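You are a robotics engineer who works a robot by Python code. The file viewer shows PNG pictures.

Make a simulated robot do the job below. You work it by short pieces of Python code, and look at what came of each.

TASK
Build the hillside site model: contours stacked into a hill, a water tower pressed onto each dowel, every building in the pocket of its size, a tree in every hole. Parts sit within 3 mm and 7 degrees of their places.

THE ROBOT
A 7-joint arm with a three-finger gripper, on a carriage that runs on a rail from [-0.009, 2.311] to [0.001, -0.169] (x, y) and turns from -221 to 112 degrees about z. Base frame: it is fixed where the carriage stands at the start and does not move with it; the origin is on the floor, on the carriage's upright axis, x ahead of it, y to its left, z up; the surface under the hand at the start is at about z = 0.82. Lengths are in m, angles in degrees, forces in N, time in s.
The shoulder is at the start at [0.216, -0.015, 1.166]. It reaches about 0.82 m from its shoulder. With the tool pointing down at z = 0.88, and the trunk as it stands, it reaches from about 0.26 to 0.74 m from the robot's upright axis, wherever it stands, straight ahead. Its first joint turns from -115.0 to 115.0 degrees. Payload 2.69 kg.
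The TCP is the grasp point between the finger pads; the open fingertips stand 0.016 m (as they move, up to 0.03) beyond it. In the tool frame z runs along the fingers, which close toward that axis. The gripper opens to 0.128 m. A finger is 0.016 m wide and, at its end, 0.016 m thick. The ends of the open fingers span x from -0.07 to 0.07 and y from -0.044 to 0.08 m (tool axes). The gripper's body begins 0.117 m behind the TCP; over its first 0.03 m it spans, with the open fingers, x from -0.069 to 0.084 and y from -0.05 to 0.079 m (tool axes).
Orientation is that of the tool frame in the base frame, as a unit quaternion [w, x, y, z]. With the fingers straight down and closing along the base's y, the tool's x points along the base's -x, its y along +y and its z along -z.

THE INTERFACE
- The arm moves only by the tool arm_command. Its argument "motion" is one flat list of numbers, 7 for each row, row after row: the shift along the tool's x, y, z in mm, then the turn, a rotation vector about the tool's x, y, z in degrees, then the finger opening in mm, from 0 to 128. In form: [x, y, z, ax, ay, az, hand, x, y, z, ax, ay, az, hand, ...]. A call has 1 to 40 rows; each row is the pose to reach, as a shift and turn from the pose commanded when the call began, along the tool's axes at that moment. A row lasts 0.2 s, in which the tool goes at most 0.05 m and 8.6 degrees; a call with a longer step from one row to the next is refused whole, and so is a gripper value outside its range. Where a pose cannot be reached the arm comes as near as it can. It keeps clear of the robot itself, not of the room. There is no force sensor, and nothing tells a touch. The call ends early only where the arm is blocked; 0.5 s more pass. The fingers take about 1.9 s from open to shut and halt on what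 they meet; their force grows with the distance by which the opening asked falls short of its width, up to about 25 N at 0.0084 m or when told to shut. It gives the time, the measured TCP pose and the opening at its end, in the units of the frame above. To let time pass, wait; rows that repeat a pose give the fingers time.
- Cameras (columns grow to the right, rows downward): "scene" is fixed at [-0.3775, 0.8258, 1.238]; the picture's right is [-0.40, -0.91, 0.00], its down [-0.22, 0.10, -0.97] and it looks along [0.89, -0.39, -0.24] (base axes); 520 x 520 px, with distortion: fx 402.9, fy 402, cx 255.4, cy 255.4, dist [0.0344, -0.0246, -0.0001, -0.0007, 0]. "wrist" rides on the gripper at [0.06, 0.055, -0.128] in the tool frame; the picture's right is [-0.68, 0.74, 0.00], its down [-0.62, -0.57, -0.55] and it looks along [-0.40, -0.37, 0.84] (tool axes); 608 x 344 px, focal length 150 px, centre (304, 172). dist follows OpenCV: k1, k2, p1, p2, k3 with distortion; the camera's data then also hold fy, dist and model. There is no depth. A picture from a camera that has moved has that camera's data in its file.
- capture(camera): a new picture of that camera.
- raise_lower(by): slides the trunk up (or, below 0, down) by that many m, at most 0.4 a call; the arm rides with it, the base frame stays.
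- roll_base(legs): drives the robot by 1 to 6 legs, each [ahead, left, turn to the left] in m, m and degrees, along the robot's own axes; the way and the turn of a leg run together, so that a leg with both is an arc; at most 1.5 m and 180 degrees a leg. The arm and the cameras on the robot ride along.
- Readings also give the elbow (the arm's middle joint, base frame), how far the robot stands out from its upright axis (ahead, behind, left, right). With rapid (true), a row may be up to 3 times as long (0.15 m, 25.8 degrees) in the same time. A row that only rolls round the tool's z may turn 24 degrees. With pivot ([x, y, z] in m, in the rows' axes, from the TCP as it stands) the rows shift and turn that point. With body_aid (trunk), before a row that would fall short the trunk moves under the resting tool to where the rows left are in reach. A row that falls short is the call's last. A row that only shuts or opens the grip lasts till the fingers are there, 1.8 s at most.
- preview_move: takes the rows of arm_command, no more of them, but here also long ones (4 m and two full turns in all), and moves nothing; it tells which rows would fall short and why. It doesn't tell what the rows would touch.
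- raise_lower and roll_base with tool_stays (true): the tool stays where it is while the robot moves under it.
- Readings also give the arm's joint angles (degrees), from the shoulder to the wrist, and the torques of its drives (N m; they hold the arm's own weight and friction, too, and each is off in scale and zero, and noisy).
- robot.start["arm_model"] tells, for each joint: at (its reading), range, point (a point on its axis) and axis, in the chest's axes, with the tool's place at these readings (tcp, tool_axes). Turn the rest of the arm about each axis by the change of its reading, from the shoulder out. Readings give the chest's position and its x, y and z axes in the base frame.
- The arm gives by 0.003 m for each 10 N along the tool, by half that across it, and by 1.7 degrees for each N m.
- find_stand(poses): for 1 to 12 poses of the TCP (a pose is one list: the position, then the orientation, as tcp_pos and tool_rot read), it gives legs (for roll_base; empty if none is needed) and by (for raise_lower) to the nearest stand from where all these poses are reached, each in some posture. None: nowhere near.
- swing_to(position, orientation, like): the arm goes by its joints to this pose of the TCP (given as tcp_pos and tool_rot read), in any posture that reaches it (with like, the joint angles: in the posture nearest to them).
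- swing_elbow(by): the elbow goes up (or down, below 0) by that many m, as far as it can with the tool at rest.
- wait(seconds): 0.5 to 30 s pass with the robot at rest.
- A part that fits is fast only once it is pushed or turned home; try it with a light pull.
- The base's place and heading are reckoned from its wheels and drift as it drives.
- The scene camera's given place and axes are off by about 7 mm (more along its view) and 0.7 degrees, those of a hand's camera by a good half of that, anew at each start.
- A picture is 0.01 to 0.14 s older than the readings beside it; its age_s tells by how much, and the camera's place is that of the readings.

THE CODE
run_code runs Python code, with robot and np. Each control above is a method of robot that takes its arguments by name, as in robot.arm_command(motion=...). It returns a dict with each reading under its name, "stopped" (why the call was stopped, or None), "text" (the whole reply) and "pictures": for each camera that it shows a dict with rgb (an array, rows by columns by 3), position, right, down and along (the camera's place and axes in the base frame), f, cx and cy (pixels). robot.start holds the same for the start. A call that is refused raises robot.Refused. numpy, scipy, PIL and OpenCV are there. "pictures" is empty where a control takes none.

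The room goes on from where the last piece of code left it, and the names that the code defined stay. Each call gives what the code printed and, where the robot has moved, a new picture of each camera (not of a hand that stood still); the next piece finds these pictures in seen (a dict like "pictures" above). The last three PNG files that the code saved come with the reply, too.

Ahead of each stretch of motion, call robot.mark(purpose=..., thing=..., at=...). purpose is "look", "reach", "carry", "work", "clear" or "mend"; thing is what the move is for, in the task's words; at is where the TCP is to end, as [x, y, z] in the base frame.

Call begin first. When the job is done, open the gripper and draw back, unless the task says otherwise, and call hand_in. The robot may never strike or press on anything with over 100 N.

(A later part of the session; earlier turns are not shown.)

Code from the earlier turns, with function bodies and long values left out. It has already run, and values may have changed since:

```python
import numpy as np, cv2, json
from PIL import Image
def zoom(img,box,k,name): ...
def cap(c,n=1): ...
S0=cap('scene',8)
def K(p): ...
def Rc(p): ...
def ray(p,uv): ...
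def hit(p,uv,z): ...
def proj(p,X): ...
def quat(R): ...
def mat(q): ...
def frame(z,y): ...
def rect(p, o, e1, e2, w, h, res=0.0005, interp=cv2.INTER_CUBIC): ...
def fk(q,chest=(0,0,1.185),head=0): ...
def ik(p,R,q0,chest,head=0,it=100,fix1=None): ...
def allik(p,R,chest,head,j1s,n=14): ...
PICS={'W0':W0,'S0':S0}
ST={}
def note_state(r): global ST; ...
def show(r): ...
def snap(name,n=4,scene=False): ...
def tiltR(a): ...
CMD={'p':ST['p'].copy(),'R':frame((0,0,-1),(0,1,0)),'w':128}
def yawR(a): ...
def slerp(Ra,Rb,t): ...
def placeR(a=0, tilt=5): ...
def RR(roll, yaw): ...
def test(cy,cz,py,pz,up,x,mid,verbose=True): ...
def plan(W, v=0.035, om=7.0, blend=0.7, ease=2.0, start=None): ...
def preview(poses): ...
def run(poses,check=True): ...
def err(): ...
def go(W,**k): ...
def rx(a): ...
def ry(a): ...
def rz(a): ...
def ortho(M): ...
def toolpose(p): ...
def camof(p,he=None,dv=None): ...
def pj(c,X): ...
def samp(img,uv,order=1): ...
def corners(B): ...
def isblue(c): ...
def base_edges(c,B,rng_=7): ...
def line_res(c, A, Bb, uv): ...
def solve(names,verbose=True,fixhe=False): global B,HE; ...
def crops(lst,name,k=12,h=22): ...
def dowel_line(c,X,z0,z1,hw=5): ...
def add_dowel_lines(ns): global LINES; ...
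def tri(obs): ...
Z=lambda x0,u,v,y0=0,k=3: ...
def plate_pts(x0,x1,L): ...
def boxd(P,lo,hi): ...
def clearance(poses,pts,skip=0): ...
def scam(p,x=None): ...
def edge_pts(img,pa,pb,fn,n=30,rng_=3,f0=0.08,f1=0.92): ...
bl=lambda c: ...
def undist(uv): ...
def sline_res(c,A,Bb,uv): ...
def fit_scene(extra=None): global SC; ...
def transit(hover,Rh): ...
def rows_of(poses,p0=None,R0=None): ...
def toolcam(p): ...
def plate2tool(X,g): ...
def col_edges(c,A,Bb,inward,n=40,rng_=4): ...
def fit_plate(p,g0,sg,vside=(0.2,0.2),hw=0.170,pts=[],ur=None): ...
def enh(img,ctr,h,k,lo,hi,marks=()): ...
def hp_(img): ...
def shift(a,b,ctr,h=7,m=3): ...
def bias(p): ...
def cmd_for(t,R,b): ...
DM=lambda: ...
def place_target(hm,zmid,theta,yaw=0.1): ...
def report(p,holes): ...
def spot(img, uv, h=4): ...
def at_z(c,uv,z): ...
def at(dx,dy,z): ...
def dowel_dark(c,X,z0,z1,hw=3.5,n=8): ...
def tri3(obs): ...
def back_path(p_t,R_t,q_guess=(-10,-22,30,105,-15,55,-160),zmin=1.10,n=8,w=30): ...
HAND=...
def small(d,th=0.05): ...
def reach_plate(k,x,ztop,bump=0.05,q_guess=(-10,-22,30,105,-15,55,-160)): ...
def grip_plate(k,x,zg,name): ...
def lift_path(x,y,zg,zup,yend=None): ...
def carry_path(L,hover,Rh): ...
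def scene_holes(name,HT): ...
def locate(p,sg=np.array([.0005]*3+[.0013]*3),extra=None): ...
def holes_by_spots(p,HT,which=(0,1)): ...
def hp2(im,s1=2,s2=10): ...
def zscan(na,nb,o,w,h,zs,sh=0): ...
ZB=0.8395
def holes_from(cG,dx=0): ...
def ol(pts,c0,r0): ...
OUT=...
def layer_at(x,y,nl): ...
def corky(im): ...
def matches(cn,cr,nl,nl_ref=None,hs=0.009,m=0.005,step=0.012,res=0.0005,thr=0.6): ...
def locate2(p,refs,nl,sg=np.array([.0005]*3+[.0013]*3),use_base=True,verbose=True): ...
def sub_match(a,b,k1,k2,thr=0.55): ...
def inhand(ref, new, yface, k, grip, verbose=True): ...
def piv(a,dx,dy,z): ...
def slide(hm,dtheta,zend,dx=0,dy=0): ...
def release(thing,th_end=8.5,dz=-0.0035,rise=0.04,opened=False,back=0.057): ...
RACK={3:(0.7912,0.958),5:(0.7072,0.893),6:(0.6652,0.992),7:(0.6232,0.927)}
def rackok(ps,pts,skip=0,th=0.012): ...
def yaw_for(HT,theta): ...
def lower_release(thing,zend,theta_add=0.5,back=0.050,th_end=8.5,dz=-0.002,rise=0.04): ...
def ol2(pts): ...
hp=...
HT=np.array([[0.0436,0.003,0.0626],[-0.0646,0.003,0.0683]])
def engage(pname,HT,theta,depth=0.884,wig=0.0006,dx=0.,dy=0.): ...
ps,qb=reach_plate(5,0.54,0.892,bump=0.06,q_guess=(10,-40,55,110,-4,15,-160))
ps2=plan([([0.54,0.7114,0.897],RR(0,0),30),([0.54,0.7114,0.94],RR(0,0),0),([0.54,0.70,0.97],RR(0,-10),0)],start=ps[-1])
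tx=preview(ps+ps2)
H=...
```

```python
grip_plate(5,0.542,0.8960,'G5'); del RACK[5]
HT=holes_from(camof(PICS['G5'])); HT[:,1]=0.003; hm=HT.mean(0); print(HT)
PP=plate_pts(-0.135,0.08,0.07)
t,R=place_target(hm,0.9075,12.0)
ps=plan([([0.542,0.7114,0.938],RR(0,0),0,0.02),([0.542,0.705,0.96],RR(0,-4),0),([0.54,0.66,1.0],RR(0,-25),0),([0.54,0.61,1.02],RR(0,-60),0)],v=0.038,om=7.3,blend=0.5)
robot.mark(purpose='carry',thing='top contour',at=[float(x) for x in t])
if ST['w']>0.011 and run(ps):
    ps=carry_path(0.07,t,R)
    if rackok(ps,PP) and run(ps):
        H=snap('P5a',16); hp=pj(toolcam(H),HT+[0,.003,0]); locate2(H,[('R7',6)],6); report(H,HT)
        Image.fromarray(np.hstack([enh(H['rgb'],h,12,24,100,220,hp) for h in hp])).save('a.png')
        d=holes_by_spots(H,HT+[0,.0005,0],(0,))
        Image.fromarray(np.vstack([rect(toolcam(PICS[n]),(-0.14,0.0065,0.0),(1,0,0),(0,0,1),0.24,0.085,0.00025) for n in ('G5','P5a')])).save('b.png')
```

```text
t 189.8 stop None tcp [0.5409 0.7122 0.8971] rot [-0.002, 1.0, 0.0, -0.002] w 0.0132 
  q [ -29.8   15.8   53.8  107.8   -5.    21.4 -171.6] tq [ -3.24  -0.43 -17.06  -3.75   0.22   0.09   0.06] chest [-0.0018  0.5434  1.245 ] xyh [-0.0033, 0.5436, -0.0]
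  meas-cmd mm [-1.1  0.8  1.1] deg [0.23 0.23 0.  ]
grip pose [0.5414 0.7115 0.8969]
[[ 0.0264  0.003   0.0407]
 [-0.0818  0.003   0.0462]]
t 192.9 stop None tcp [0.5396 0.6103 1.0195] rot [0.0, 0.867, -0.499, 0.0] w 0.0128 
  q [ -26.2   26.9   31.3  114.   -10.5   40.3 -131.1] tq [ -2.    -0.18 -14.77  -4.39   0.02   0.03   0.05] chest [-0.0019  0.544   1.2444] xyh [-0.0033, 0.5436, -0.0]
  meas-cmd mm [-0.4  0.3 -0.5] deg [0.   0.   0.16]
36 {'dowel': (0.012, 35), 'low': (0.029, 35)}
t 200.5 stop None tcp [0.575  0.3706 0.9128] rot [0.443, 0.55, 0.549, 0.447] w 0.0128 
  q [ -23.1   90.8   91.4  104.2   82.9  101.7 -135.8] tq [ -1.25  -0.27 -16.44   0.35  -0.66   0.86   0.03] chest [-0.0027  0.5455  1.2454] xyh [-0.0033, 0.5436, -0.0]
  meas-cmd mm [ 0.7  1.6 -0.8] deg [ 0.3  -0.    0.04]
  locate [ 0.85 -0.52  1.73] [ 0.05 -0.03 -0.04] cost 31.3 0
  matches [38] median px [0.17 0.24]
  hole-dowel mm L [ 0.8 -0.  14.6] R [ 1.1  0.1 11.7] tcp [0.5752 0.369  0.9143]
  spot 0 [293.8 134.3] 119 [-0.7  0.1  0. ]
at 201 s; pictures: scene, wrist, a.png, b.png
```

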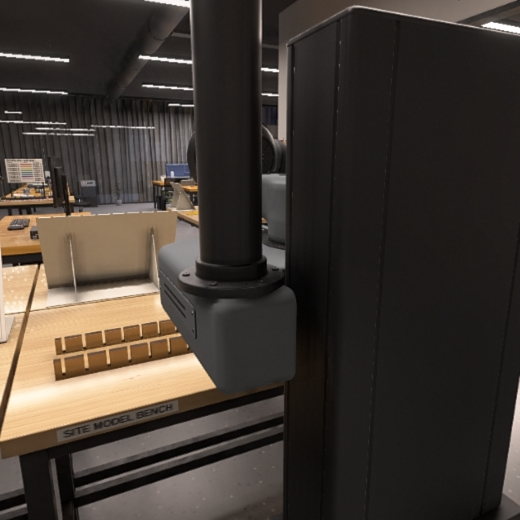

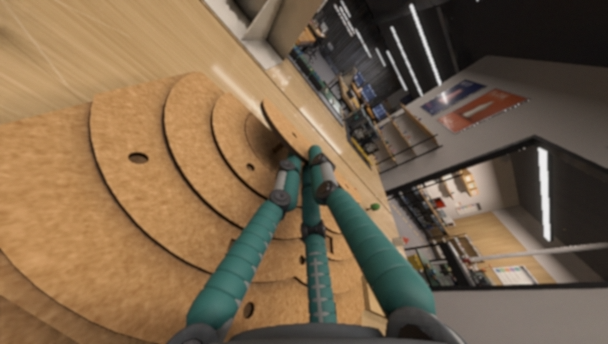

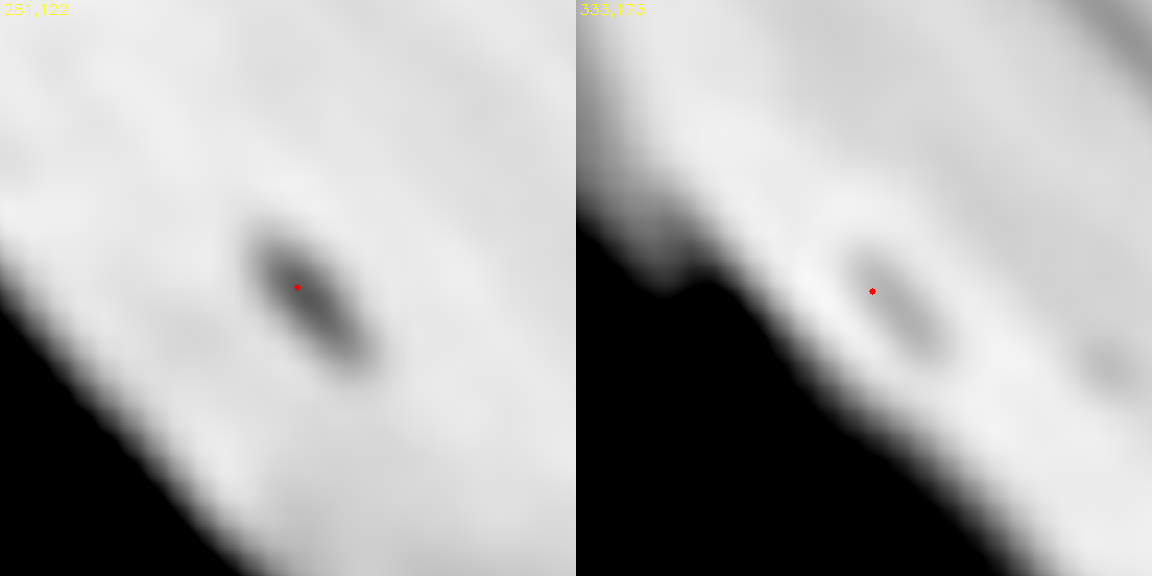

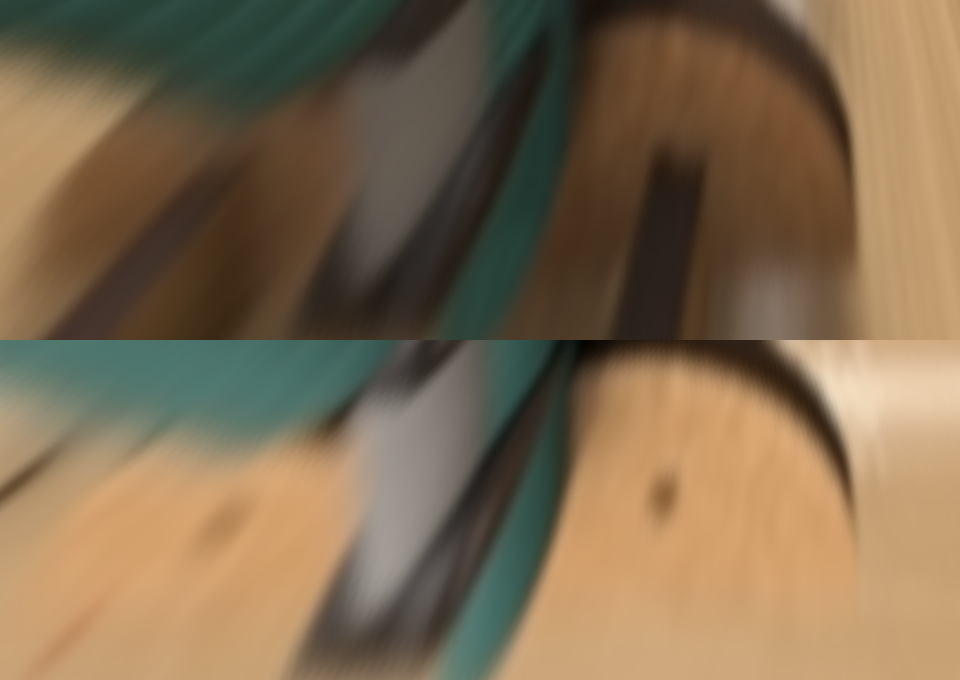

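```python
HT=np.array([[0.0256,0.0015,0.0408],[-0.0826,0.0015,0.0455]]); hm=HT.mean(0)
PICS['P5a']['dv'][2]*=0.2; report(PICS['P5a'],HT)
b=bias(PICS['P5a']); yw=yaw_for(HT,12.0); print(yw)
def P(z,a=0,c=0):
    t,R=place_target(hm,z,12.0,yw); return (*cmd_for(t+[0.0006+a*.0007,c*.0006,0],R,b),0)
ps=[P(.903),P(.899),P(.8975),P(.896,1,1),P(.895,-1,1),P(.894,-1,-1),P(.893,1,-1),P(.892)]
print(ps[-1][0]); run(ps)
H=snap('P5b',8); locate2(H,[('R7',6)],6); report(H,HT)
crops([(PICS[n]['rgb'],u,[]) for n in ('P5a','P5b') for u in (hp[0],hp[1],(268,108))],'a.png',k=12,h=16)
```

```text
hole-dowel mm L [ 0.6 -0.9 11.8] R [ 0.1 -0.7  9. ] tcp [0.5752 0.369  0.9129]
0.38533127451013766
[0.5744 0.3697 0.9002]
t 202.3 stop None tcp [0.5763 0.3702 0.9012] rot [0.446, 0.548, 0.551, 0.444] w 0.0128 
  q [ -22.8   90.2   93.7  101.9   83.3  101.8 -136.3] tq [ -1.41   0.53 -14.1    0.37  -0.8    0.5   -0.12] chest [-0.0026  0.5455  1.2454] xyh [-0.0033, 0.5436, -0.0]
  meas-cmd mm [1.9 0.5 1. ] deg [ 0.11 -0.09 -0.26]
  locate [0.53 0.37 1.57] [ 0.06 -0.01  0.03] cost 25.4 0
  matches [31] median px [0.14 0.28]
  hole-dowel mm L [1.4 0.6 1.2] R [ 0.9  0.7 -0.5] tcp [0.576  0.3705 0.9027]
at 202 s; pictures: scene, wrist, a.png
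```

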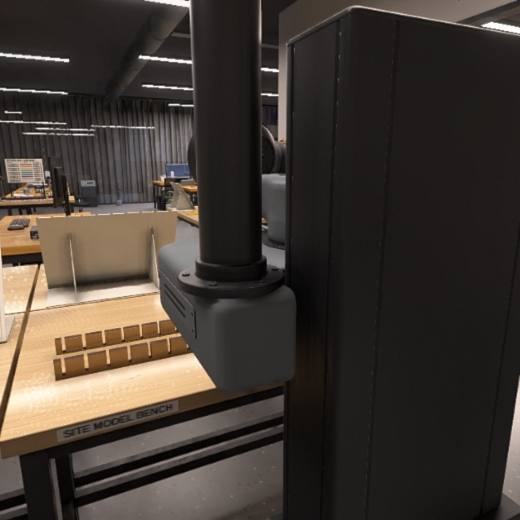

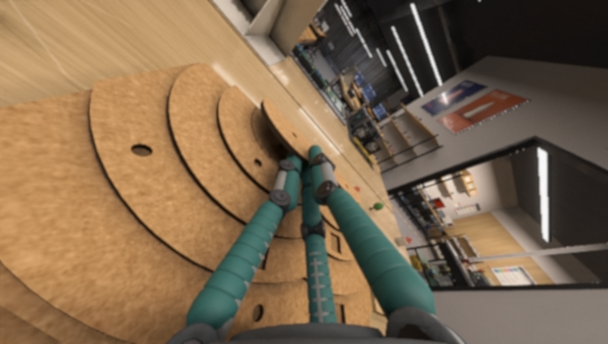

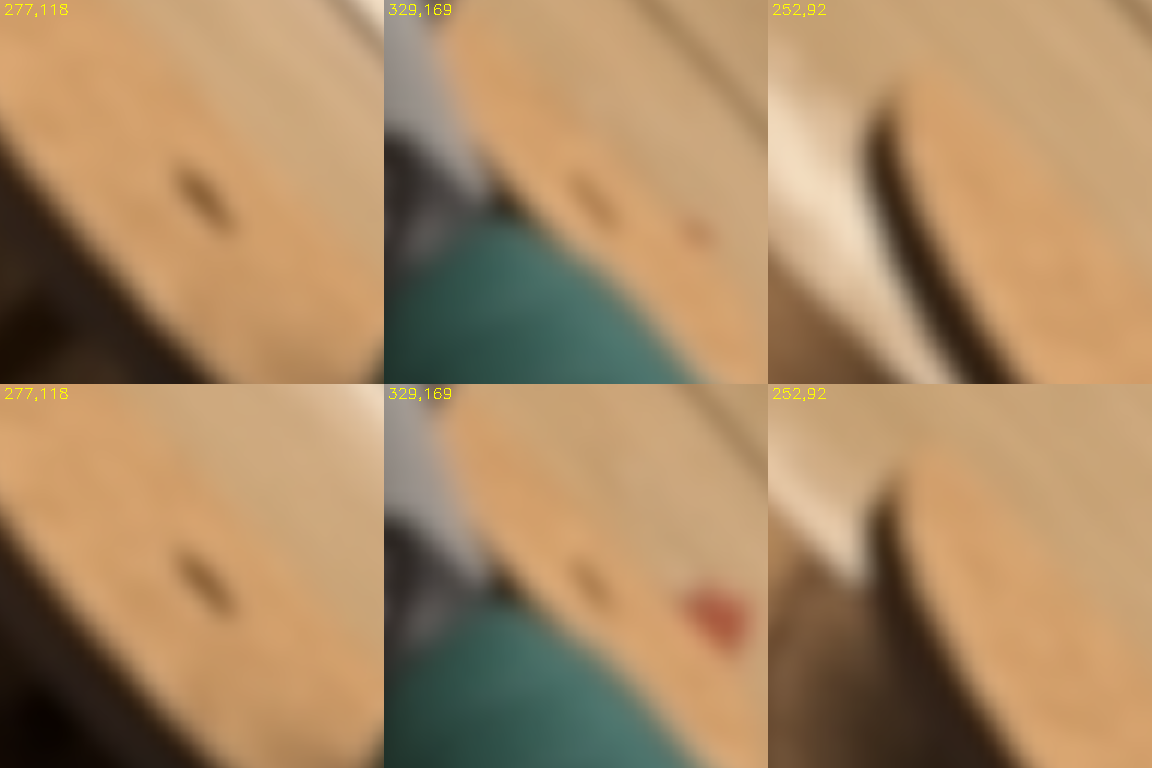

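```python
p0=CMD['p'].copy(); R=CMD['R']; z0=p0[2]
run([at(-0.3,-0.2,z0+.0025),at(-0.9,-0.6,z0+.003),at(-1.2,-0.8,z0+.001),at(-0.8,-0.6,z0-.0005),at(-0.8,-0.6,z0-.0012)])
H=snap('P5c',8); locate2(H,[('R7',6)],6); report(H,HT)
crops([(PICS[n]['rgb'],u,[]) for n in ('P5a','P5c') for u in (hp[0],hp[1],(268,108))],'a.png',k=12,h=16)
```

```text
t 203.4 stop None tcp [0.5761 0.3695 0.9001] rot [0.445, 0.546, 0.552, 0.447] w 0.0128 
  q [ -22.5   90.    93.9  101.4   82.9  101.6 -135.9] tq [ -0.67   0.25 -14.38   0.75  -0.62   0.36  -0.05] chest [-0.0025  0.5454  1.2454] xyh [-0.0033, 0.5436, -0.0]
  meas-cmd mm [2.5 0.4 1.1] deg [ 0.21 -0.26  0.13]
  locate [0.57 1.09 2.07] [ 0.08  0.01 -0.03] cost 40.8 0
  matches [26] median px [0.15 0.4 ]
  hole-dowel mm L [1.4 0.7 0.6] R [ 1.5  0.9 -1.4] tcp [0.5761 0.3704 0.9019]
at 203 s; pictures: scene, wrist, a.png
```

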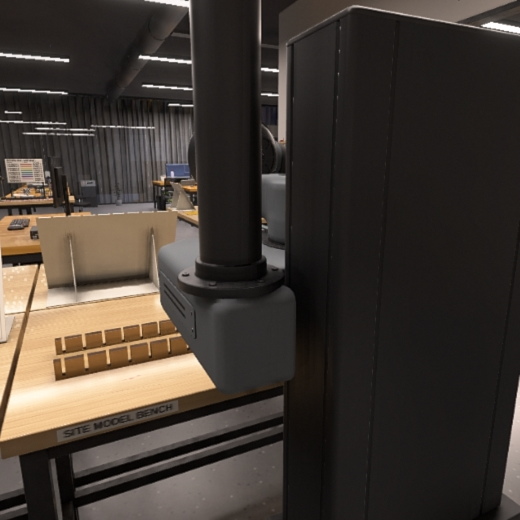

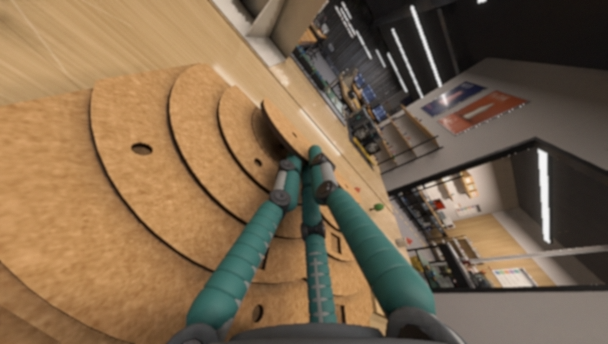

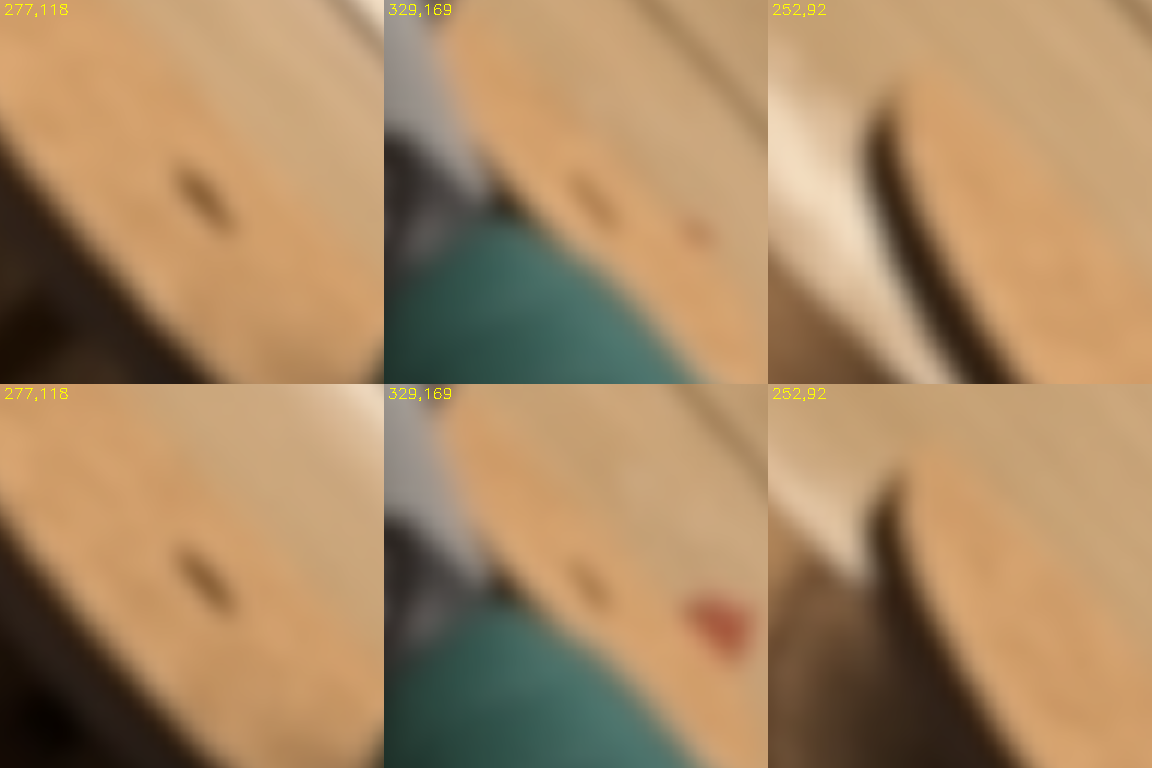

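```python
run([at(0.3,-0.2,z0-.0005),at(1.3,0.0,z0-.0012),at(1.3,0.0,z0-.0012)])
H=snap('P5d',8); locate2(H,[('R7',6)],6); report(H,HT)
crops([(PICS[n]['rgb'],u,[]) for n in ('P5a','P5d') for u in (hp[0],hp[1],(268,108))],'a.png',k=12,h=16)
```

```text
t 204.3 stop None tcp [0.5762 0.3709 0.8997] rot [0.444, 0.547, 0.553, 0.445] w 0.0128 
  q [ -22.6   90.    93.8  101.6   83.5  101.3 -136. ] tq [ -2.26  -0.89 -14.89   0.74  -1.35   0.59   0.07] chest [-0.0028  0.5453  1.2453] xyh [-0.0033, 0.5436, -0.0]
  meas-cmd mm [0.5 1.2 0.7] deg [0.14 0.03 0.08]
  locate [ 1.23 -0.17  1.39] [ 0.05 -0.02 -0.03] cost 25.9 0
  matches [31] median px [0.22 0.13]
  hole-dowel mm L [ 1.9  0.4 -0.9] R [ 1.7  0.6 -2.6] tcp [0.5766 0.3702 0.9007]
at 204 s; pictures: scene, wrist, a.png
```

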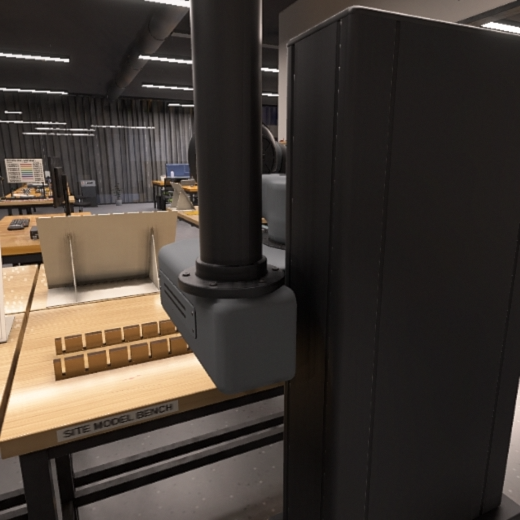

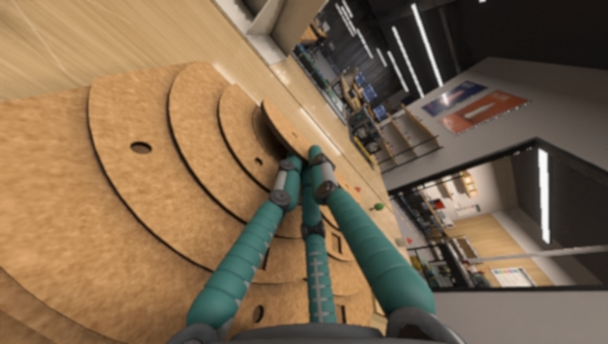

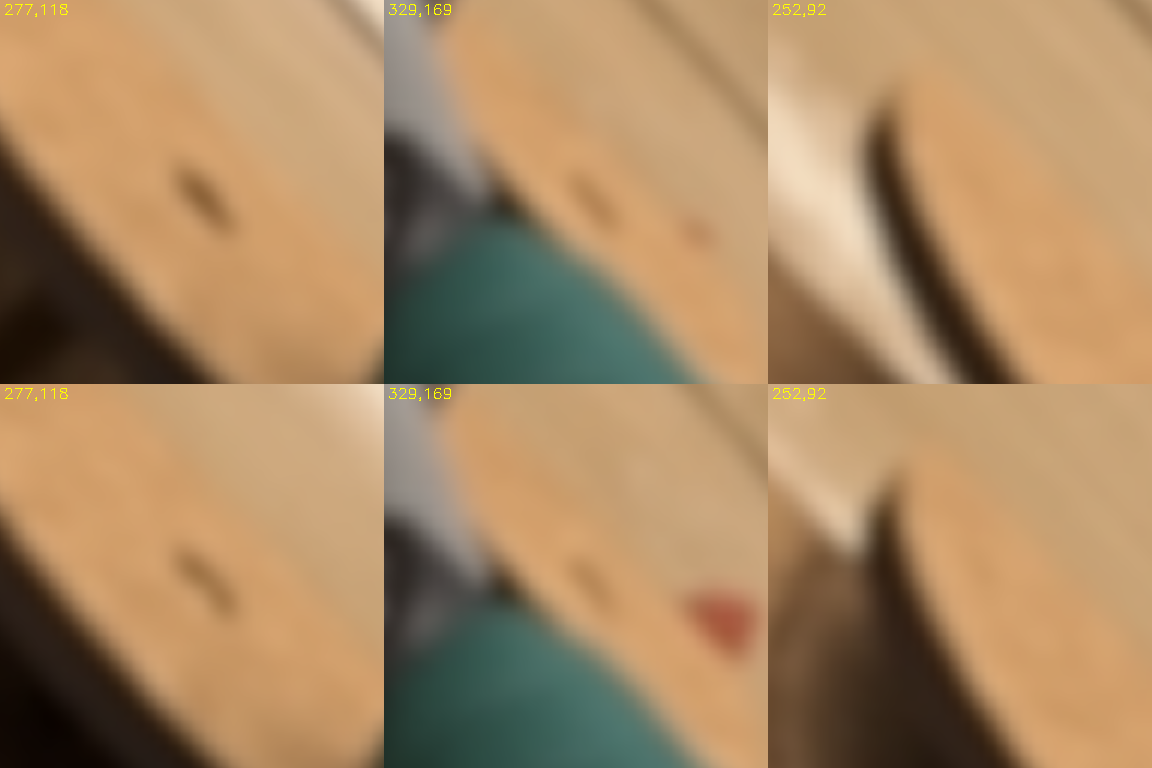

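```python
p1=CMD['p'].copy(); Rc1=CMD['R']; e=p1+[-0.032,-0.004,0.04]
robot.mark(purpose='clear',thing='top contour',at=[float(x) for x in e])
ps=[(p1+[0,0,.0005],Rc1,20)]+plan([(p1+[-0.026,0,.001],Rc1,20),(p1+[-0.032,0,.004],Rc1,22),(e,Rc1,30,0.015)],v=0.006,start=(p1+[0,0,.0005],Rc1,20),ease=1.5)
run(ps)
H=snap('R5',8); locate2(H,[('R7',6)],7)
zoom(H['rgb'],(150,30,450,230),4,'a.png')
Image.fromarray(rect(camof(H),(0.67,0.54,ZB+0.042),(0,-1,0),(-1,0,0),0.39,0.25,0.0004)).save('b.png')
```

```text
t 207.1 stop None tcp [0.5438 0.3651 0.939 ] rot [0.442, 0.547, 0.553, 0.446] w 0.0293 
  q [ -22.7   97.2   86.2  111.7   77.4   99.7 -138. ] tq [ -1.75  -0.2  -15.03   0.    -1.07   0.9   -0.03] chest [-0.0027  0.5455  1.2453] xyh [-0.0033, 0.5436, -0.0]
  meas-cmd mm [ 0.1 -0.6  0. ] deg [0.33 0.09 0.23]
  locate [1.01 0.71 1.27] [ 0.08 -0.04 -0.07] cost 32.1 0
  matches [39] median px [0.17 0.28]
at 207 s; pictures: scene, wrist, a.png, b.png
```

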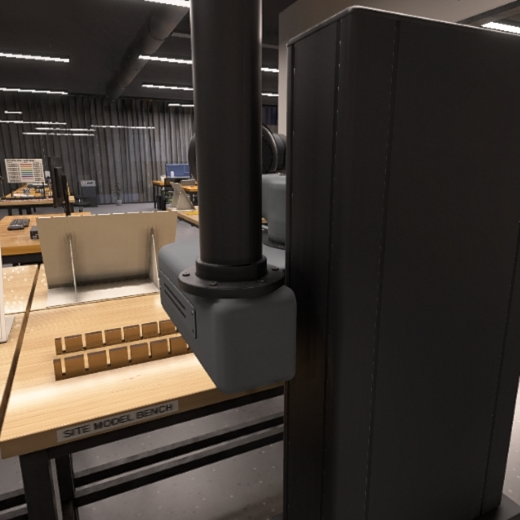

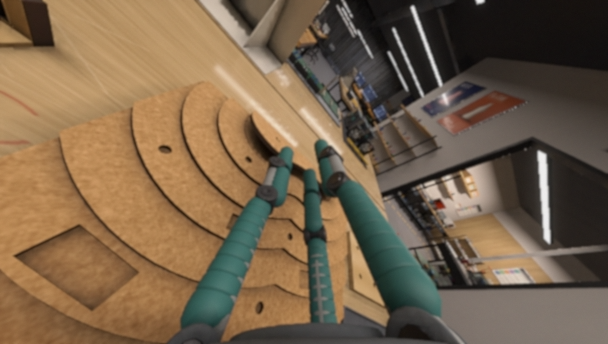

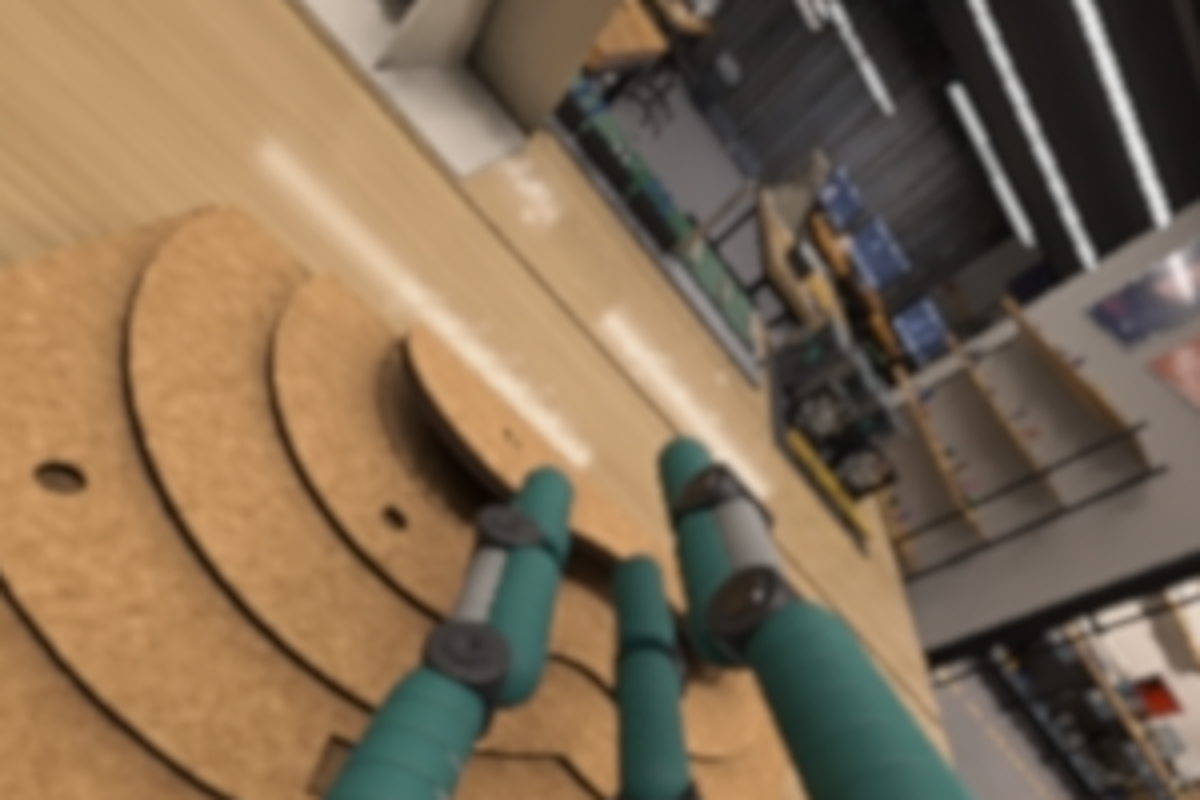

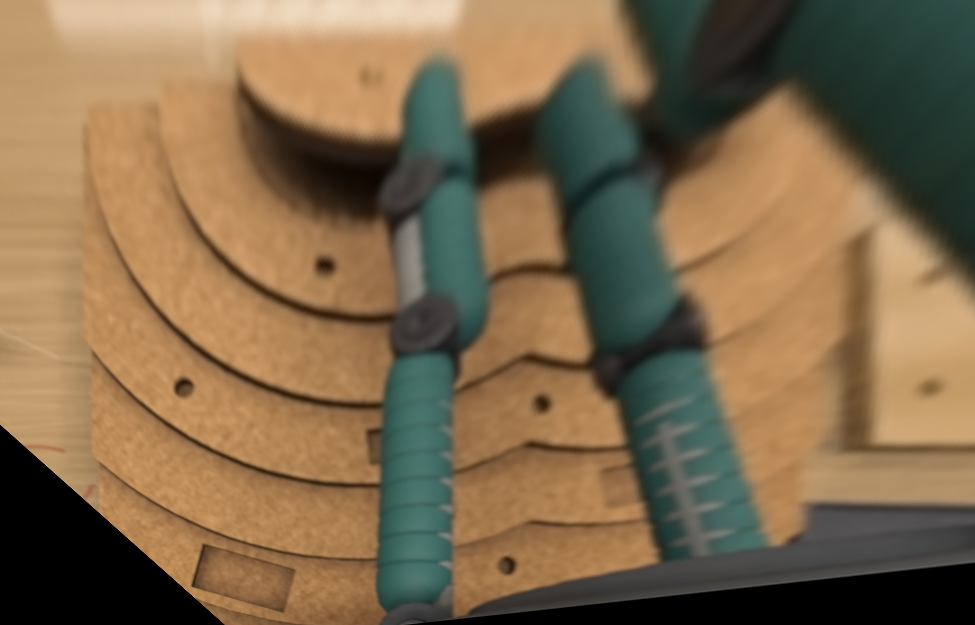

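```python
robot.mark(purpose='reach',thing='top contour',at=[0.6175,0.342,0.945])
ps=plan([([0.575,0.355,0.962],RR(45,-270),20),([0.6175,0.342,0.958],RR(0,-270),14),([0.6175,0.342,0.945],RR(0,-270),14,0.012)],v=0.03,om=7.3)
print(len(ps),preview(ps+plan([([0.6175,0.342,0.909],RR(0,-270),14)],start=ps[-1])))
run(ps)
H=snap('T0',8); locate2(H,[('R7',6),('R3',5)],7)
zoom(H['rgb'],(100,0,500,260),3,'a.png')
```

```text
14 every row is in reach
t 211.9 stop None tcp [0.6176 0.3423 0.9451] rot [-0.001, 0.706, 0.708, 0.001] w 0.014 
  q [  2.5  23.7  57.1  78.9 -13.3  51.4  50.2] tq [ -1.22   0.18 -20.03  -5.1    0.06  -0.03  -0.09] chest [-0.0017  0.5449  1.2425] xyh [-0.0033, 0.5436, -0.0]
  meas-cmd mm [0.1 0.3 0.1] deg [0.16 0.   0.16]
  locate [1.07 0.52 0.4 ] [ 0.04  0.08 -0.12] cost 38.5 [8, 38, 8, 0]
  matches [24, 25] median px [0.22 0.27]
at 212 s; pictures: scene, wrist, a.png
```

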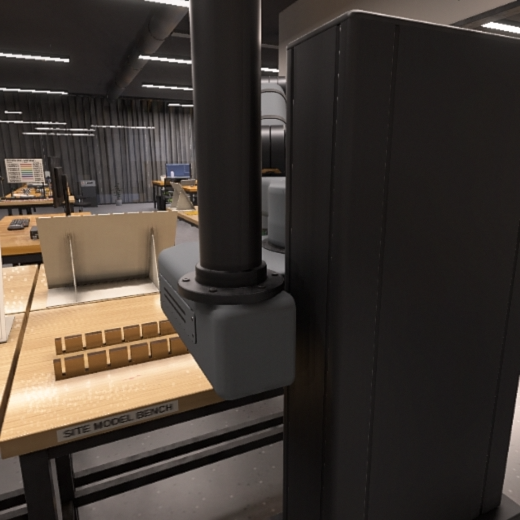

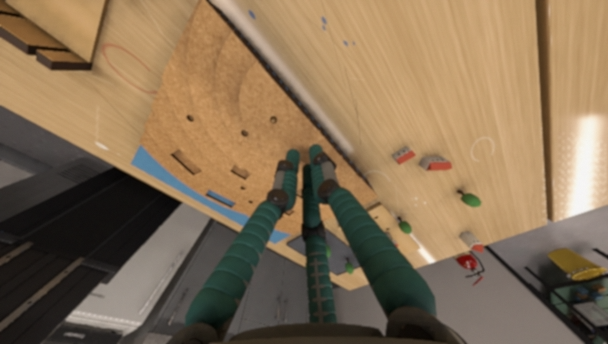

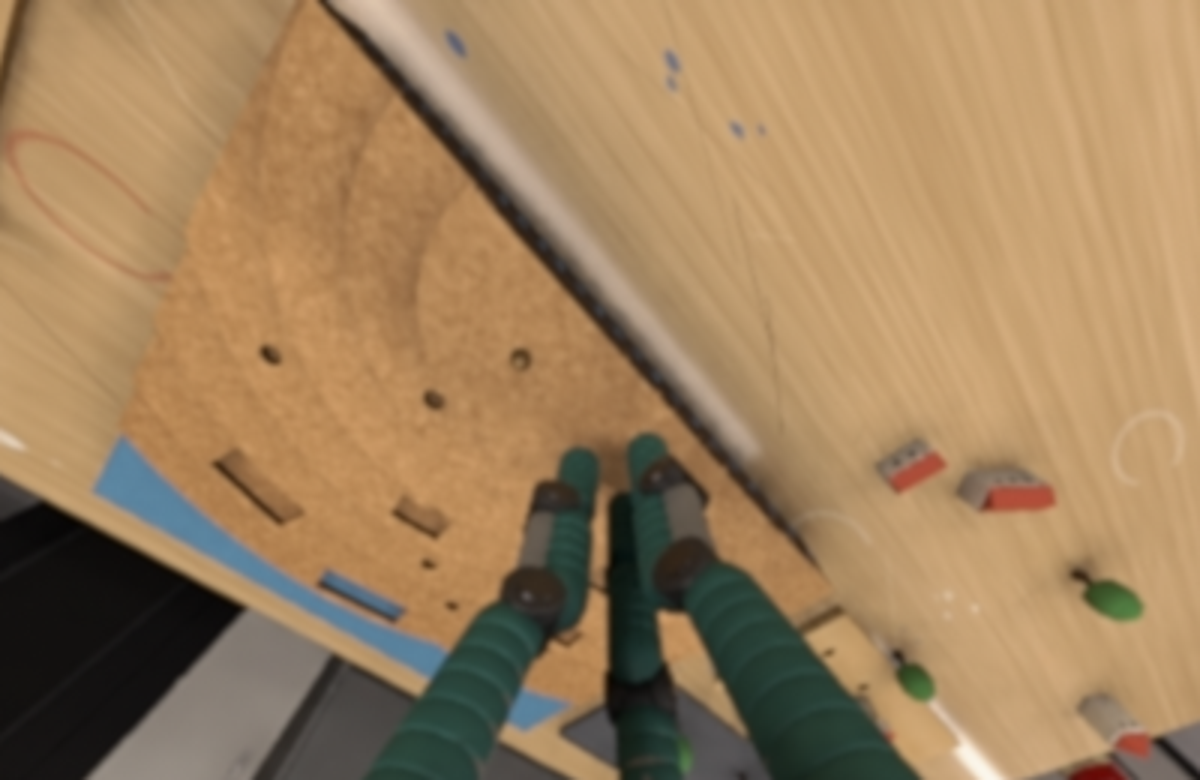

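```python
robot.mark(purpose='work',thing='top contour',at=[0.6175,0.342,0.9105])
go([([0.6175,0.342,0.931],RR(0,-270),14,0.008),([0.6175,0.342,0.919],RR(0,-270),14,0.003)],ease=1,blend=0.3)
H=snap('T1',6)
zoom(H['rgb'],(200,40,400,200),6,'a.png')
```

```text
t 213.6 stop None tcp [0.6177 0.343  0.9187] rot [0.0, 0.706, 0.708, 0.002] w 0.014 
  q [  2.3  23.9  60.9  77.9 -12.2  47.9  51.1] tq [ -1.64  -0.38 -20.52  -5.16  -0.02  -0.01  -0.02] chest [-0.0016  0.5449  1.2425] xyh [-0.0033, 0.5436, -0.0]
  meas-cmd mm [ 0.2  1.  -0.3] deg [ 0.16 -0.16  0.16]
at 214 s; pictures: scene, wrist, a.png
```

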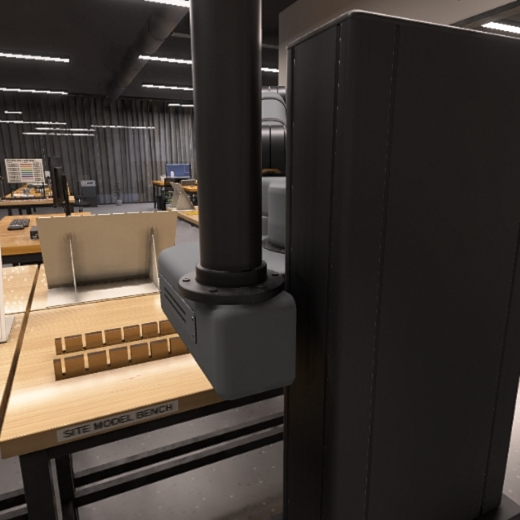

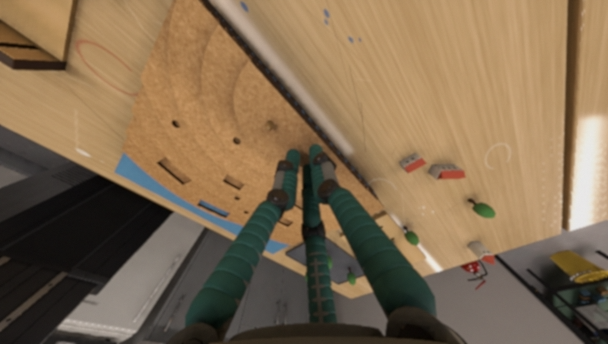

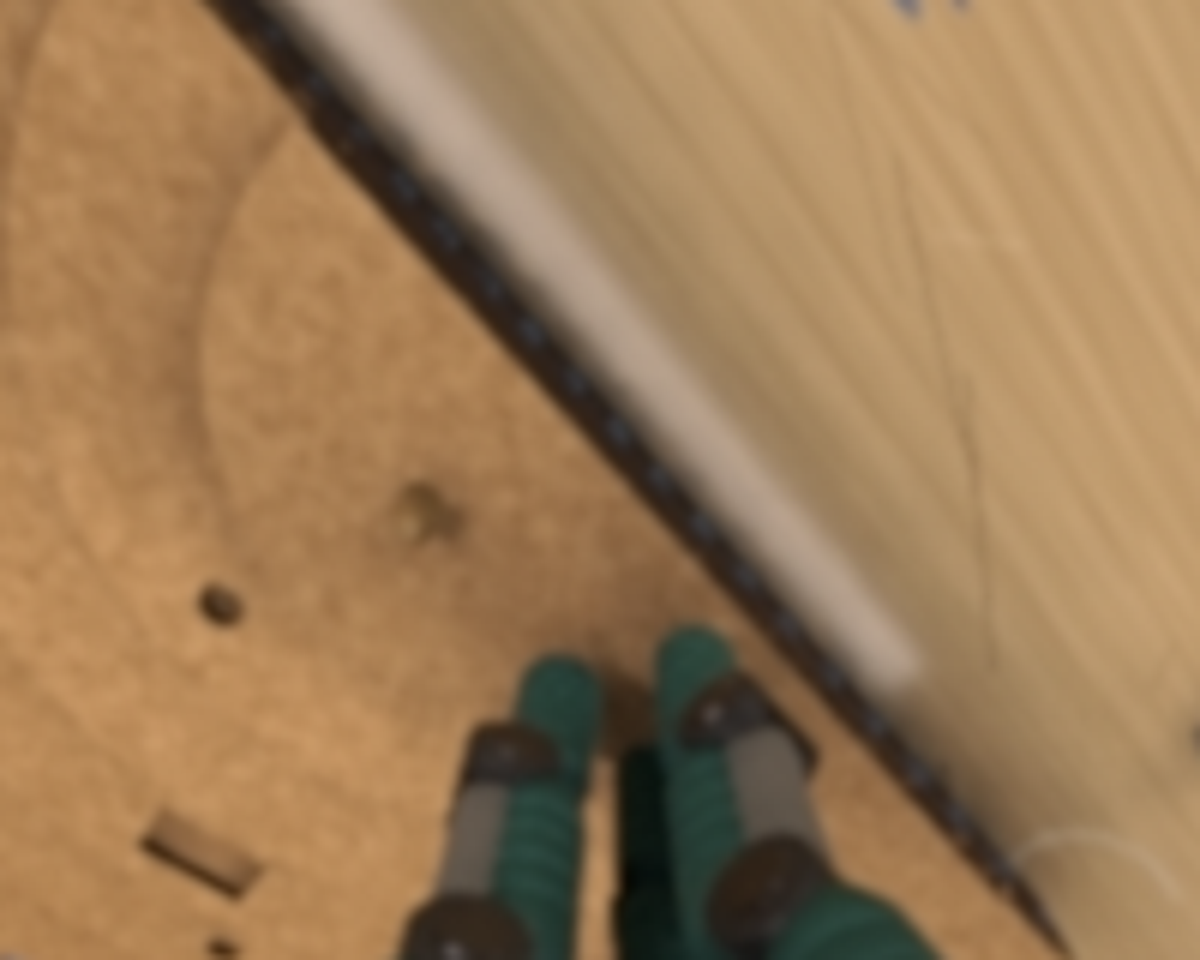

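```python
go([([0.6175,0.342,0.9085],RR(0,-270),14,0.004)],ease=1)
H=snap('T2',6); locate2(H,[('T0',6)],7)
zoom(H['rgb'],(200,40,400,200),6,'a.png')
```

```text
t 214.5 stop None tcp [0.6178 0.3418 0.91  ] rot [0.0, 0.706, 0.708, 0.001] w 0.014 
  q [  2.3  23.9  62.2  77.4 -12.   46.9  51.5] tq [ -1.79  -0.33 -17.96  -5.    -0.03  -0.1    0.03] chest [-0.0018  0.5447  1.2417] xyh [-0.0033, 0.5436, -0.0]
  meas-cmd mm [ 0.3 -0.2  1.5] deg [ 0.08 -0.08  0.16]
  locate [1.12 0.75 0.32] [ 0.06  0.08 -0.12] cost 25.1 [8, 38, 7, 0]
  matches [54] median px [0.14 0.09]
at 215 s; pictures: scene, wrist, a.png
```

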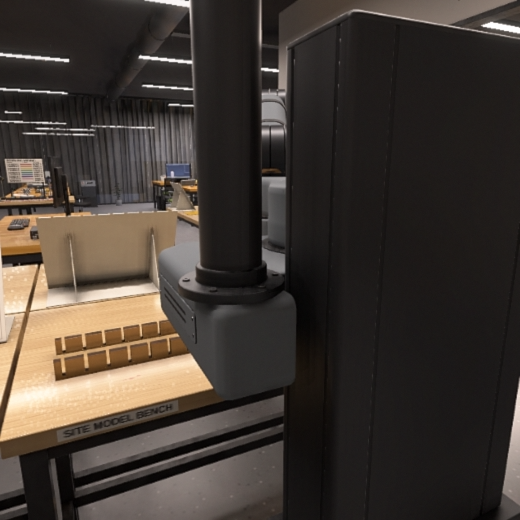

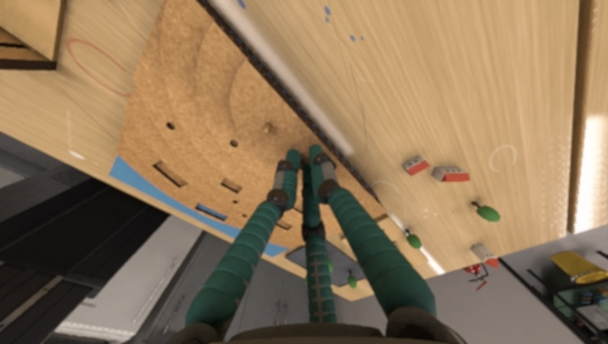

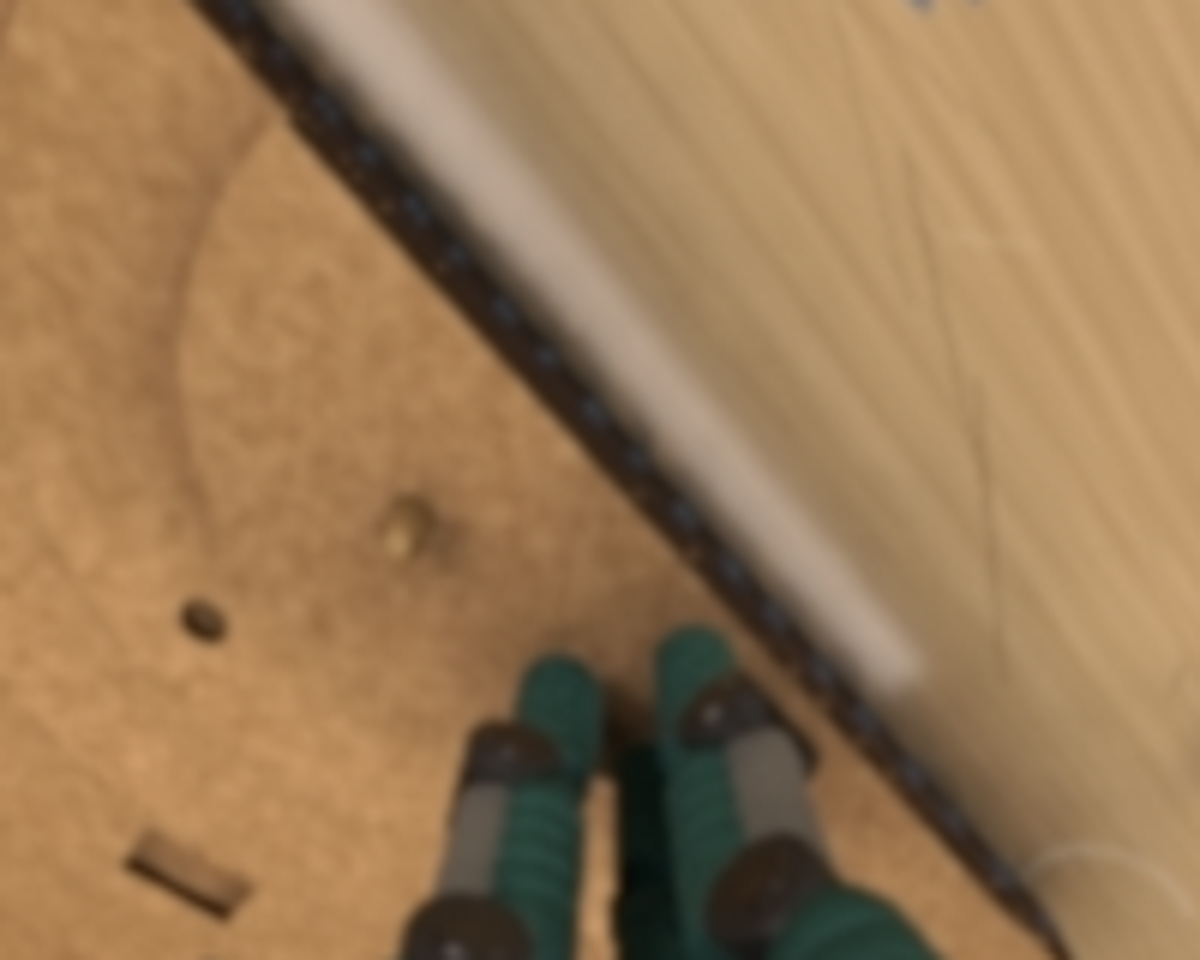

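```python
cS=scam(S0); cW=camof(PICS['W0']); cT=camof(PICS['T0']); ZT=0.8213
Z8=lambda u,v:(320+(u+.5)/8-.5,250+(v+.5)/8-.5); Z7=lambda u,v:(200+(u+.5)/7-.5,250+(v+.5)/7-.5); Z4=lambda u,v:(180+(u+.5)/4-.5,(v+.5)/4-.5)
def tri_s(obs):
    A=np.zeros((3,3)); b=np.zeros(3)
    for c,uv in obs:
        d=ray(c,[uv])[0]; d/=np.linalg.norm(d); M=np.eye(3)-np.outer(d,d); A+=M; b+=M@c['position']
    X=np.linalg.solve(A,b); return X,[np.round(proj(c,X)-uv,1).tolist() for c,uv in obs]
c1=camof(PICS['W1']); c2=camof(PICS['V2']); Z3=lambda x0,u,v:(x0+(u+.5)/3-.5,(v+.5)/3-.5)
print('towerA roof',tri_s([(cS,Z8(392,256)),(cW,Z4(691,394))]))
print('towerB roof',tri_s([(cS,Z8(703,341)),(cW,Z4(494,317))]))
print('tree1 crown',tri_s([(cS,Z8(90,192)),(c1,Z3(150,429,632)),(cT,Z3(100,1112,599)),(c2,Z3(100,33,607))]))
print('tree2 crown',tri_s([(cS,Z8(268,277)),(c1,Z3(150,350,572)),(cT,Z3(100,916,682)),(c2,(53,134.5))]))
print('tree3 crown',tri_s([(cS,Z8(502,433)),(cW,Z4(646,12))]))
print('tree4 crown',tri_s([(cS,Z8(777,388)),(cW,Z4(449,221))]))
print('tree5 crown',tri_s([(cS,Z8(756,501)),(c1,Z3(150,113,380))]))
print('tree6 crown',tri_s([(cS,Z8(960,507)),(c1,Z3(150,57,405))]))
for nm,uv in (('tree1',Z8(87,258)),('tree3',Z8(498,515)),('tree5',Z8(750,585)),('tree6',Z8(954,592))): print(nm,'foot',hit(cS,uv,ZT))
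print('house1',tri_s([(cS,Z7(668,262)),(cW,Z4(1080,315))]))
print('house2',tri_s([(cS,Z7(733,218)),(cW,Z4(1008,432))]))
print('sq tower',tri_s([(cS,Z8(462,138)),(cW,Z4(612,709))]))
print('long',tri_s([(cS,Z8(897,298)),(cW,Z4(380,531))]))
print('flat',tri_s([(cS,Z8(1042,332)),(cW,Z4(297,463))]))
Image.fromarray(rect(cW,(0.82,0.26,0.845),(0,-1,0),(-1,0,0),0.56,0.54,0.0005)).save('a.png')
```

```text
towerA roof (array([0.5921, 0.0015, 0.8698]), [[0.2, 0.1], [0.3, 0.0]])
towerB roof (array([ 0.4886, -0.0564,  0.8577]), [[-0.2, -0.0], [-0.3, -0.0]])
tree1 crown (array([0.7744, 0.0184, 0.8506]), [[-0.3, 0.5], [-0.0, 0.5], [-0.9, 0.6], [0.3, 0.4]])
tree2 crown (array([0.6424, 0.0224, 0.8499]), [[-0.0, 0.1], [-0.1, 0.2], [-0.6, 0.0], [0.6, 0.7]])
tree3 crown (array([0.4494, 0.0728, 0.8542]), [[-0.1, -0.0], [-0.2, -0.0]])
tree4 crown (array([ 0.4419, -0.0451,  0.8556]), [[-0.3, -0.0], [-0.4, -0.0]])
tree5 crown (array([0.3628, 0.0441, 0.8545]), [[-0.1, 0.0], [-0.1, 0.0]])
tree6 crown (array([ 0.3377, -0.0182,  0.8507]), [[-0.3, 0.2], [-0.4, 0.1]])
tree1 foot [0.775  0.017  0.8213]
tree3 foot [0.4541 0.0674 0.8213]
tree5 foot [0.3698 0.0358 0.8213]
tree6 foot [ 0.3374 -0.0199  0.8213]
house1 (array([0.7185, 0.1937, 0.8408]), [[0.4, 0.4], [1.0, 0.1]])
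house2 (array([0.7522, 0.1388, 0.8465]), [[0.2, 0.2], [0.6, 0.1]])
sq tower (array([ 0.7424, -0.1639,  0.8635]), [[0.2, 0.1], [0.3, 0.1]])
long (array([ 0.5273, -0.1977,  0.8442]), [[-0.3, 0.0], [-0.3, -0.0]])
flat (array([ 0.4622, -0.2014,  0.8486]), [[-0.2, 0.0], [-0.3, 0.0]])
at 215 s; pictures: a.png
```

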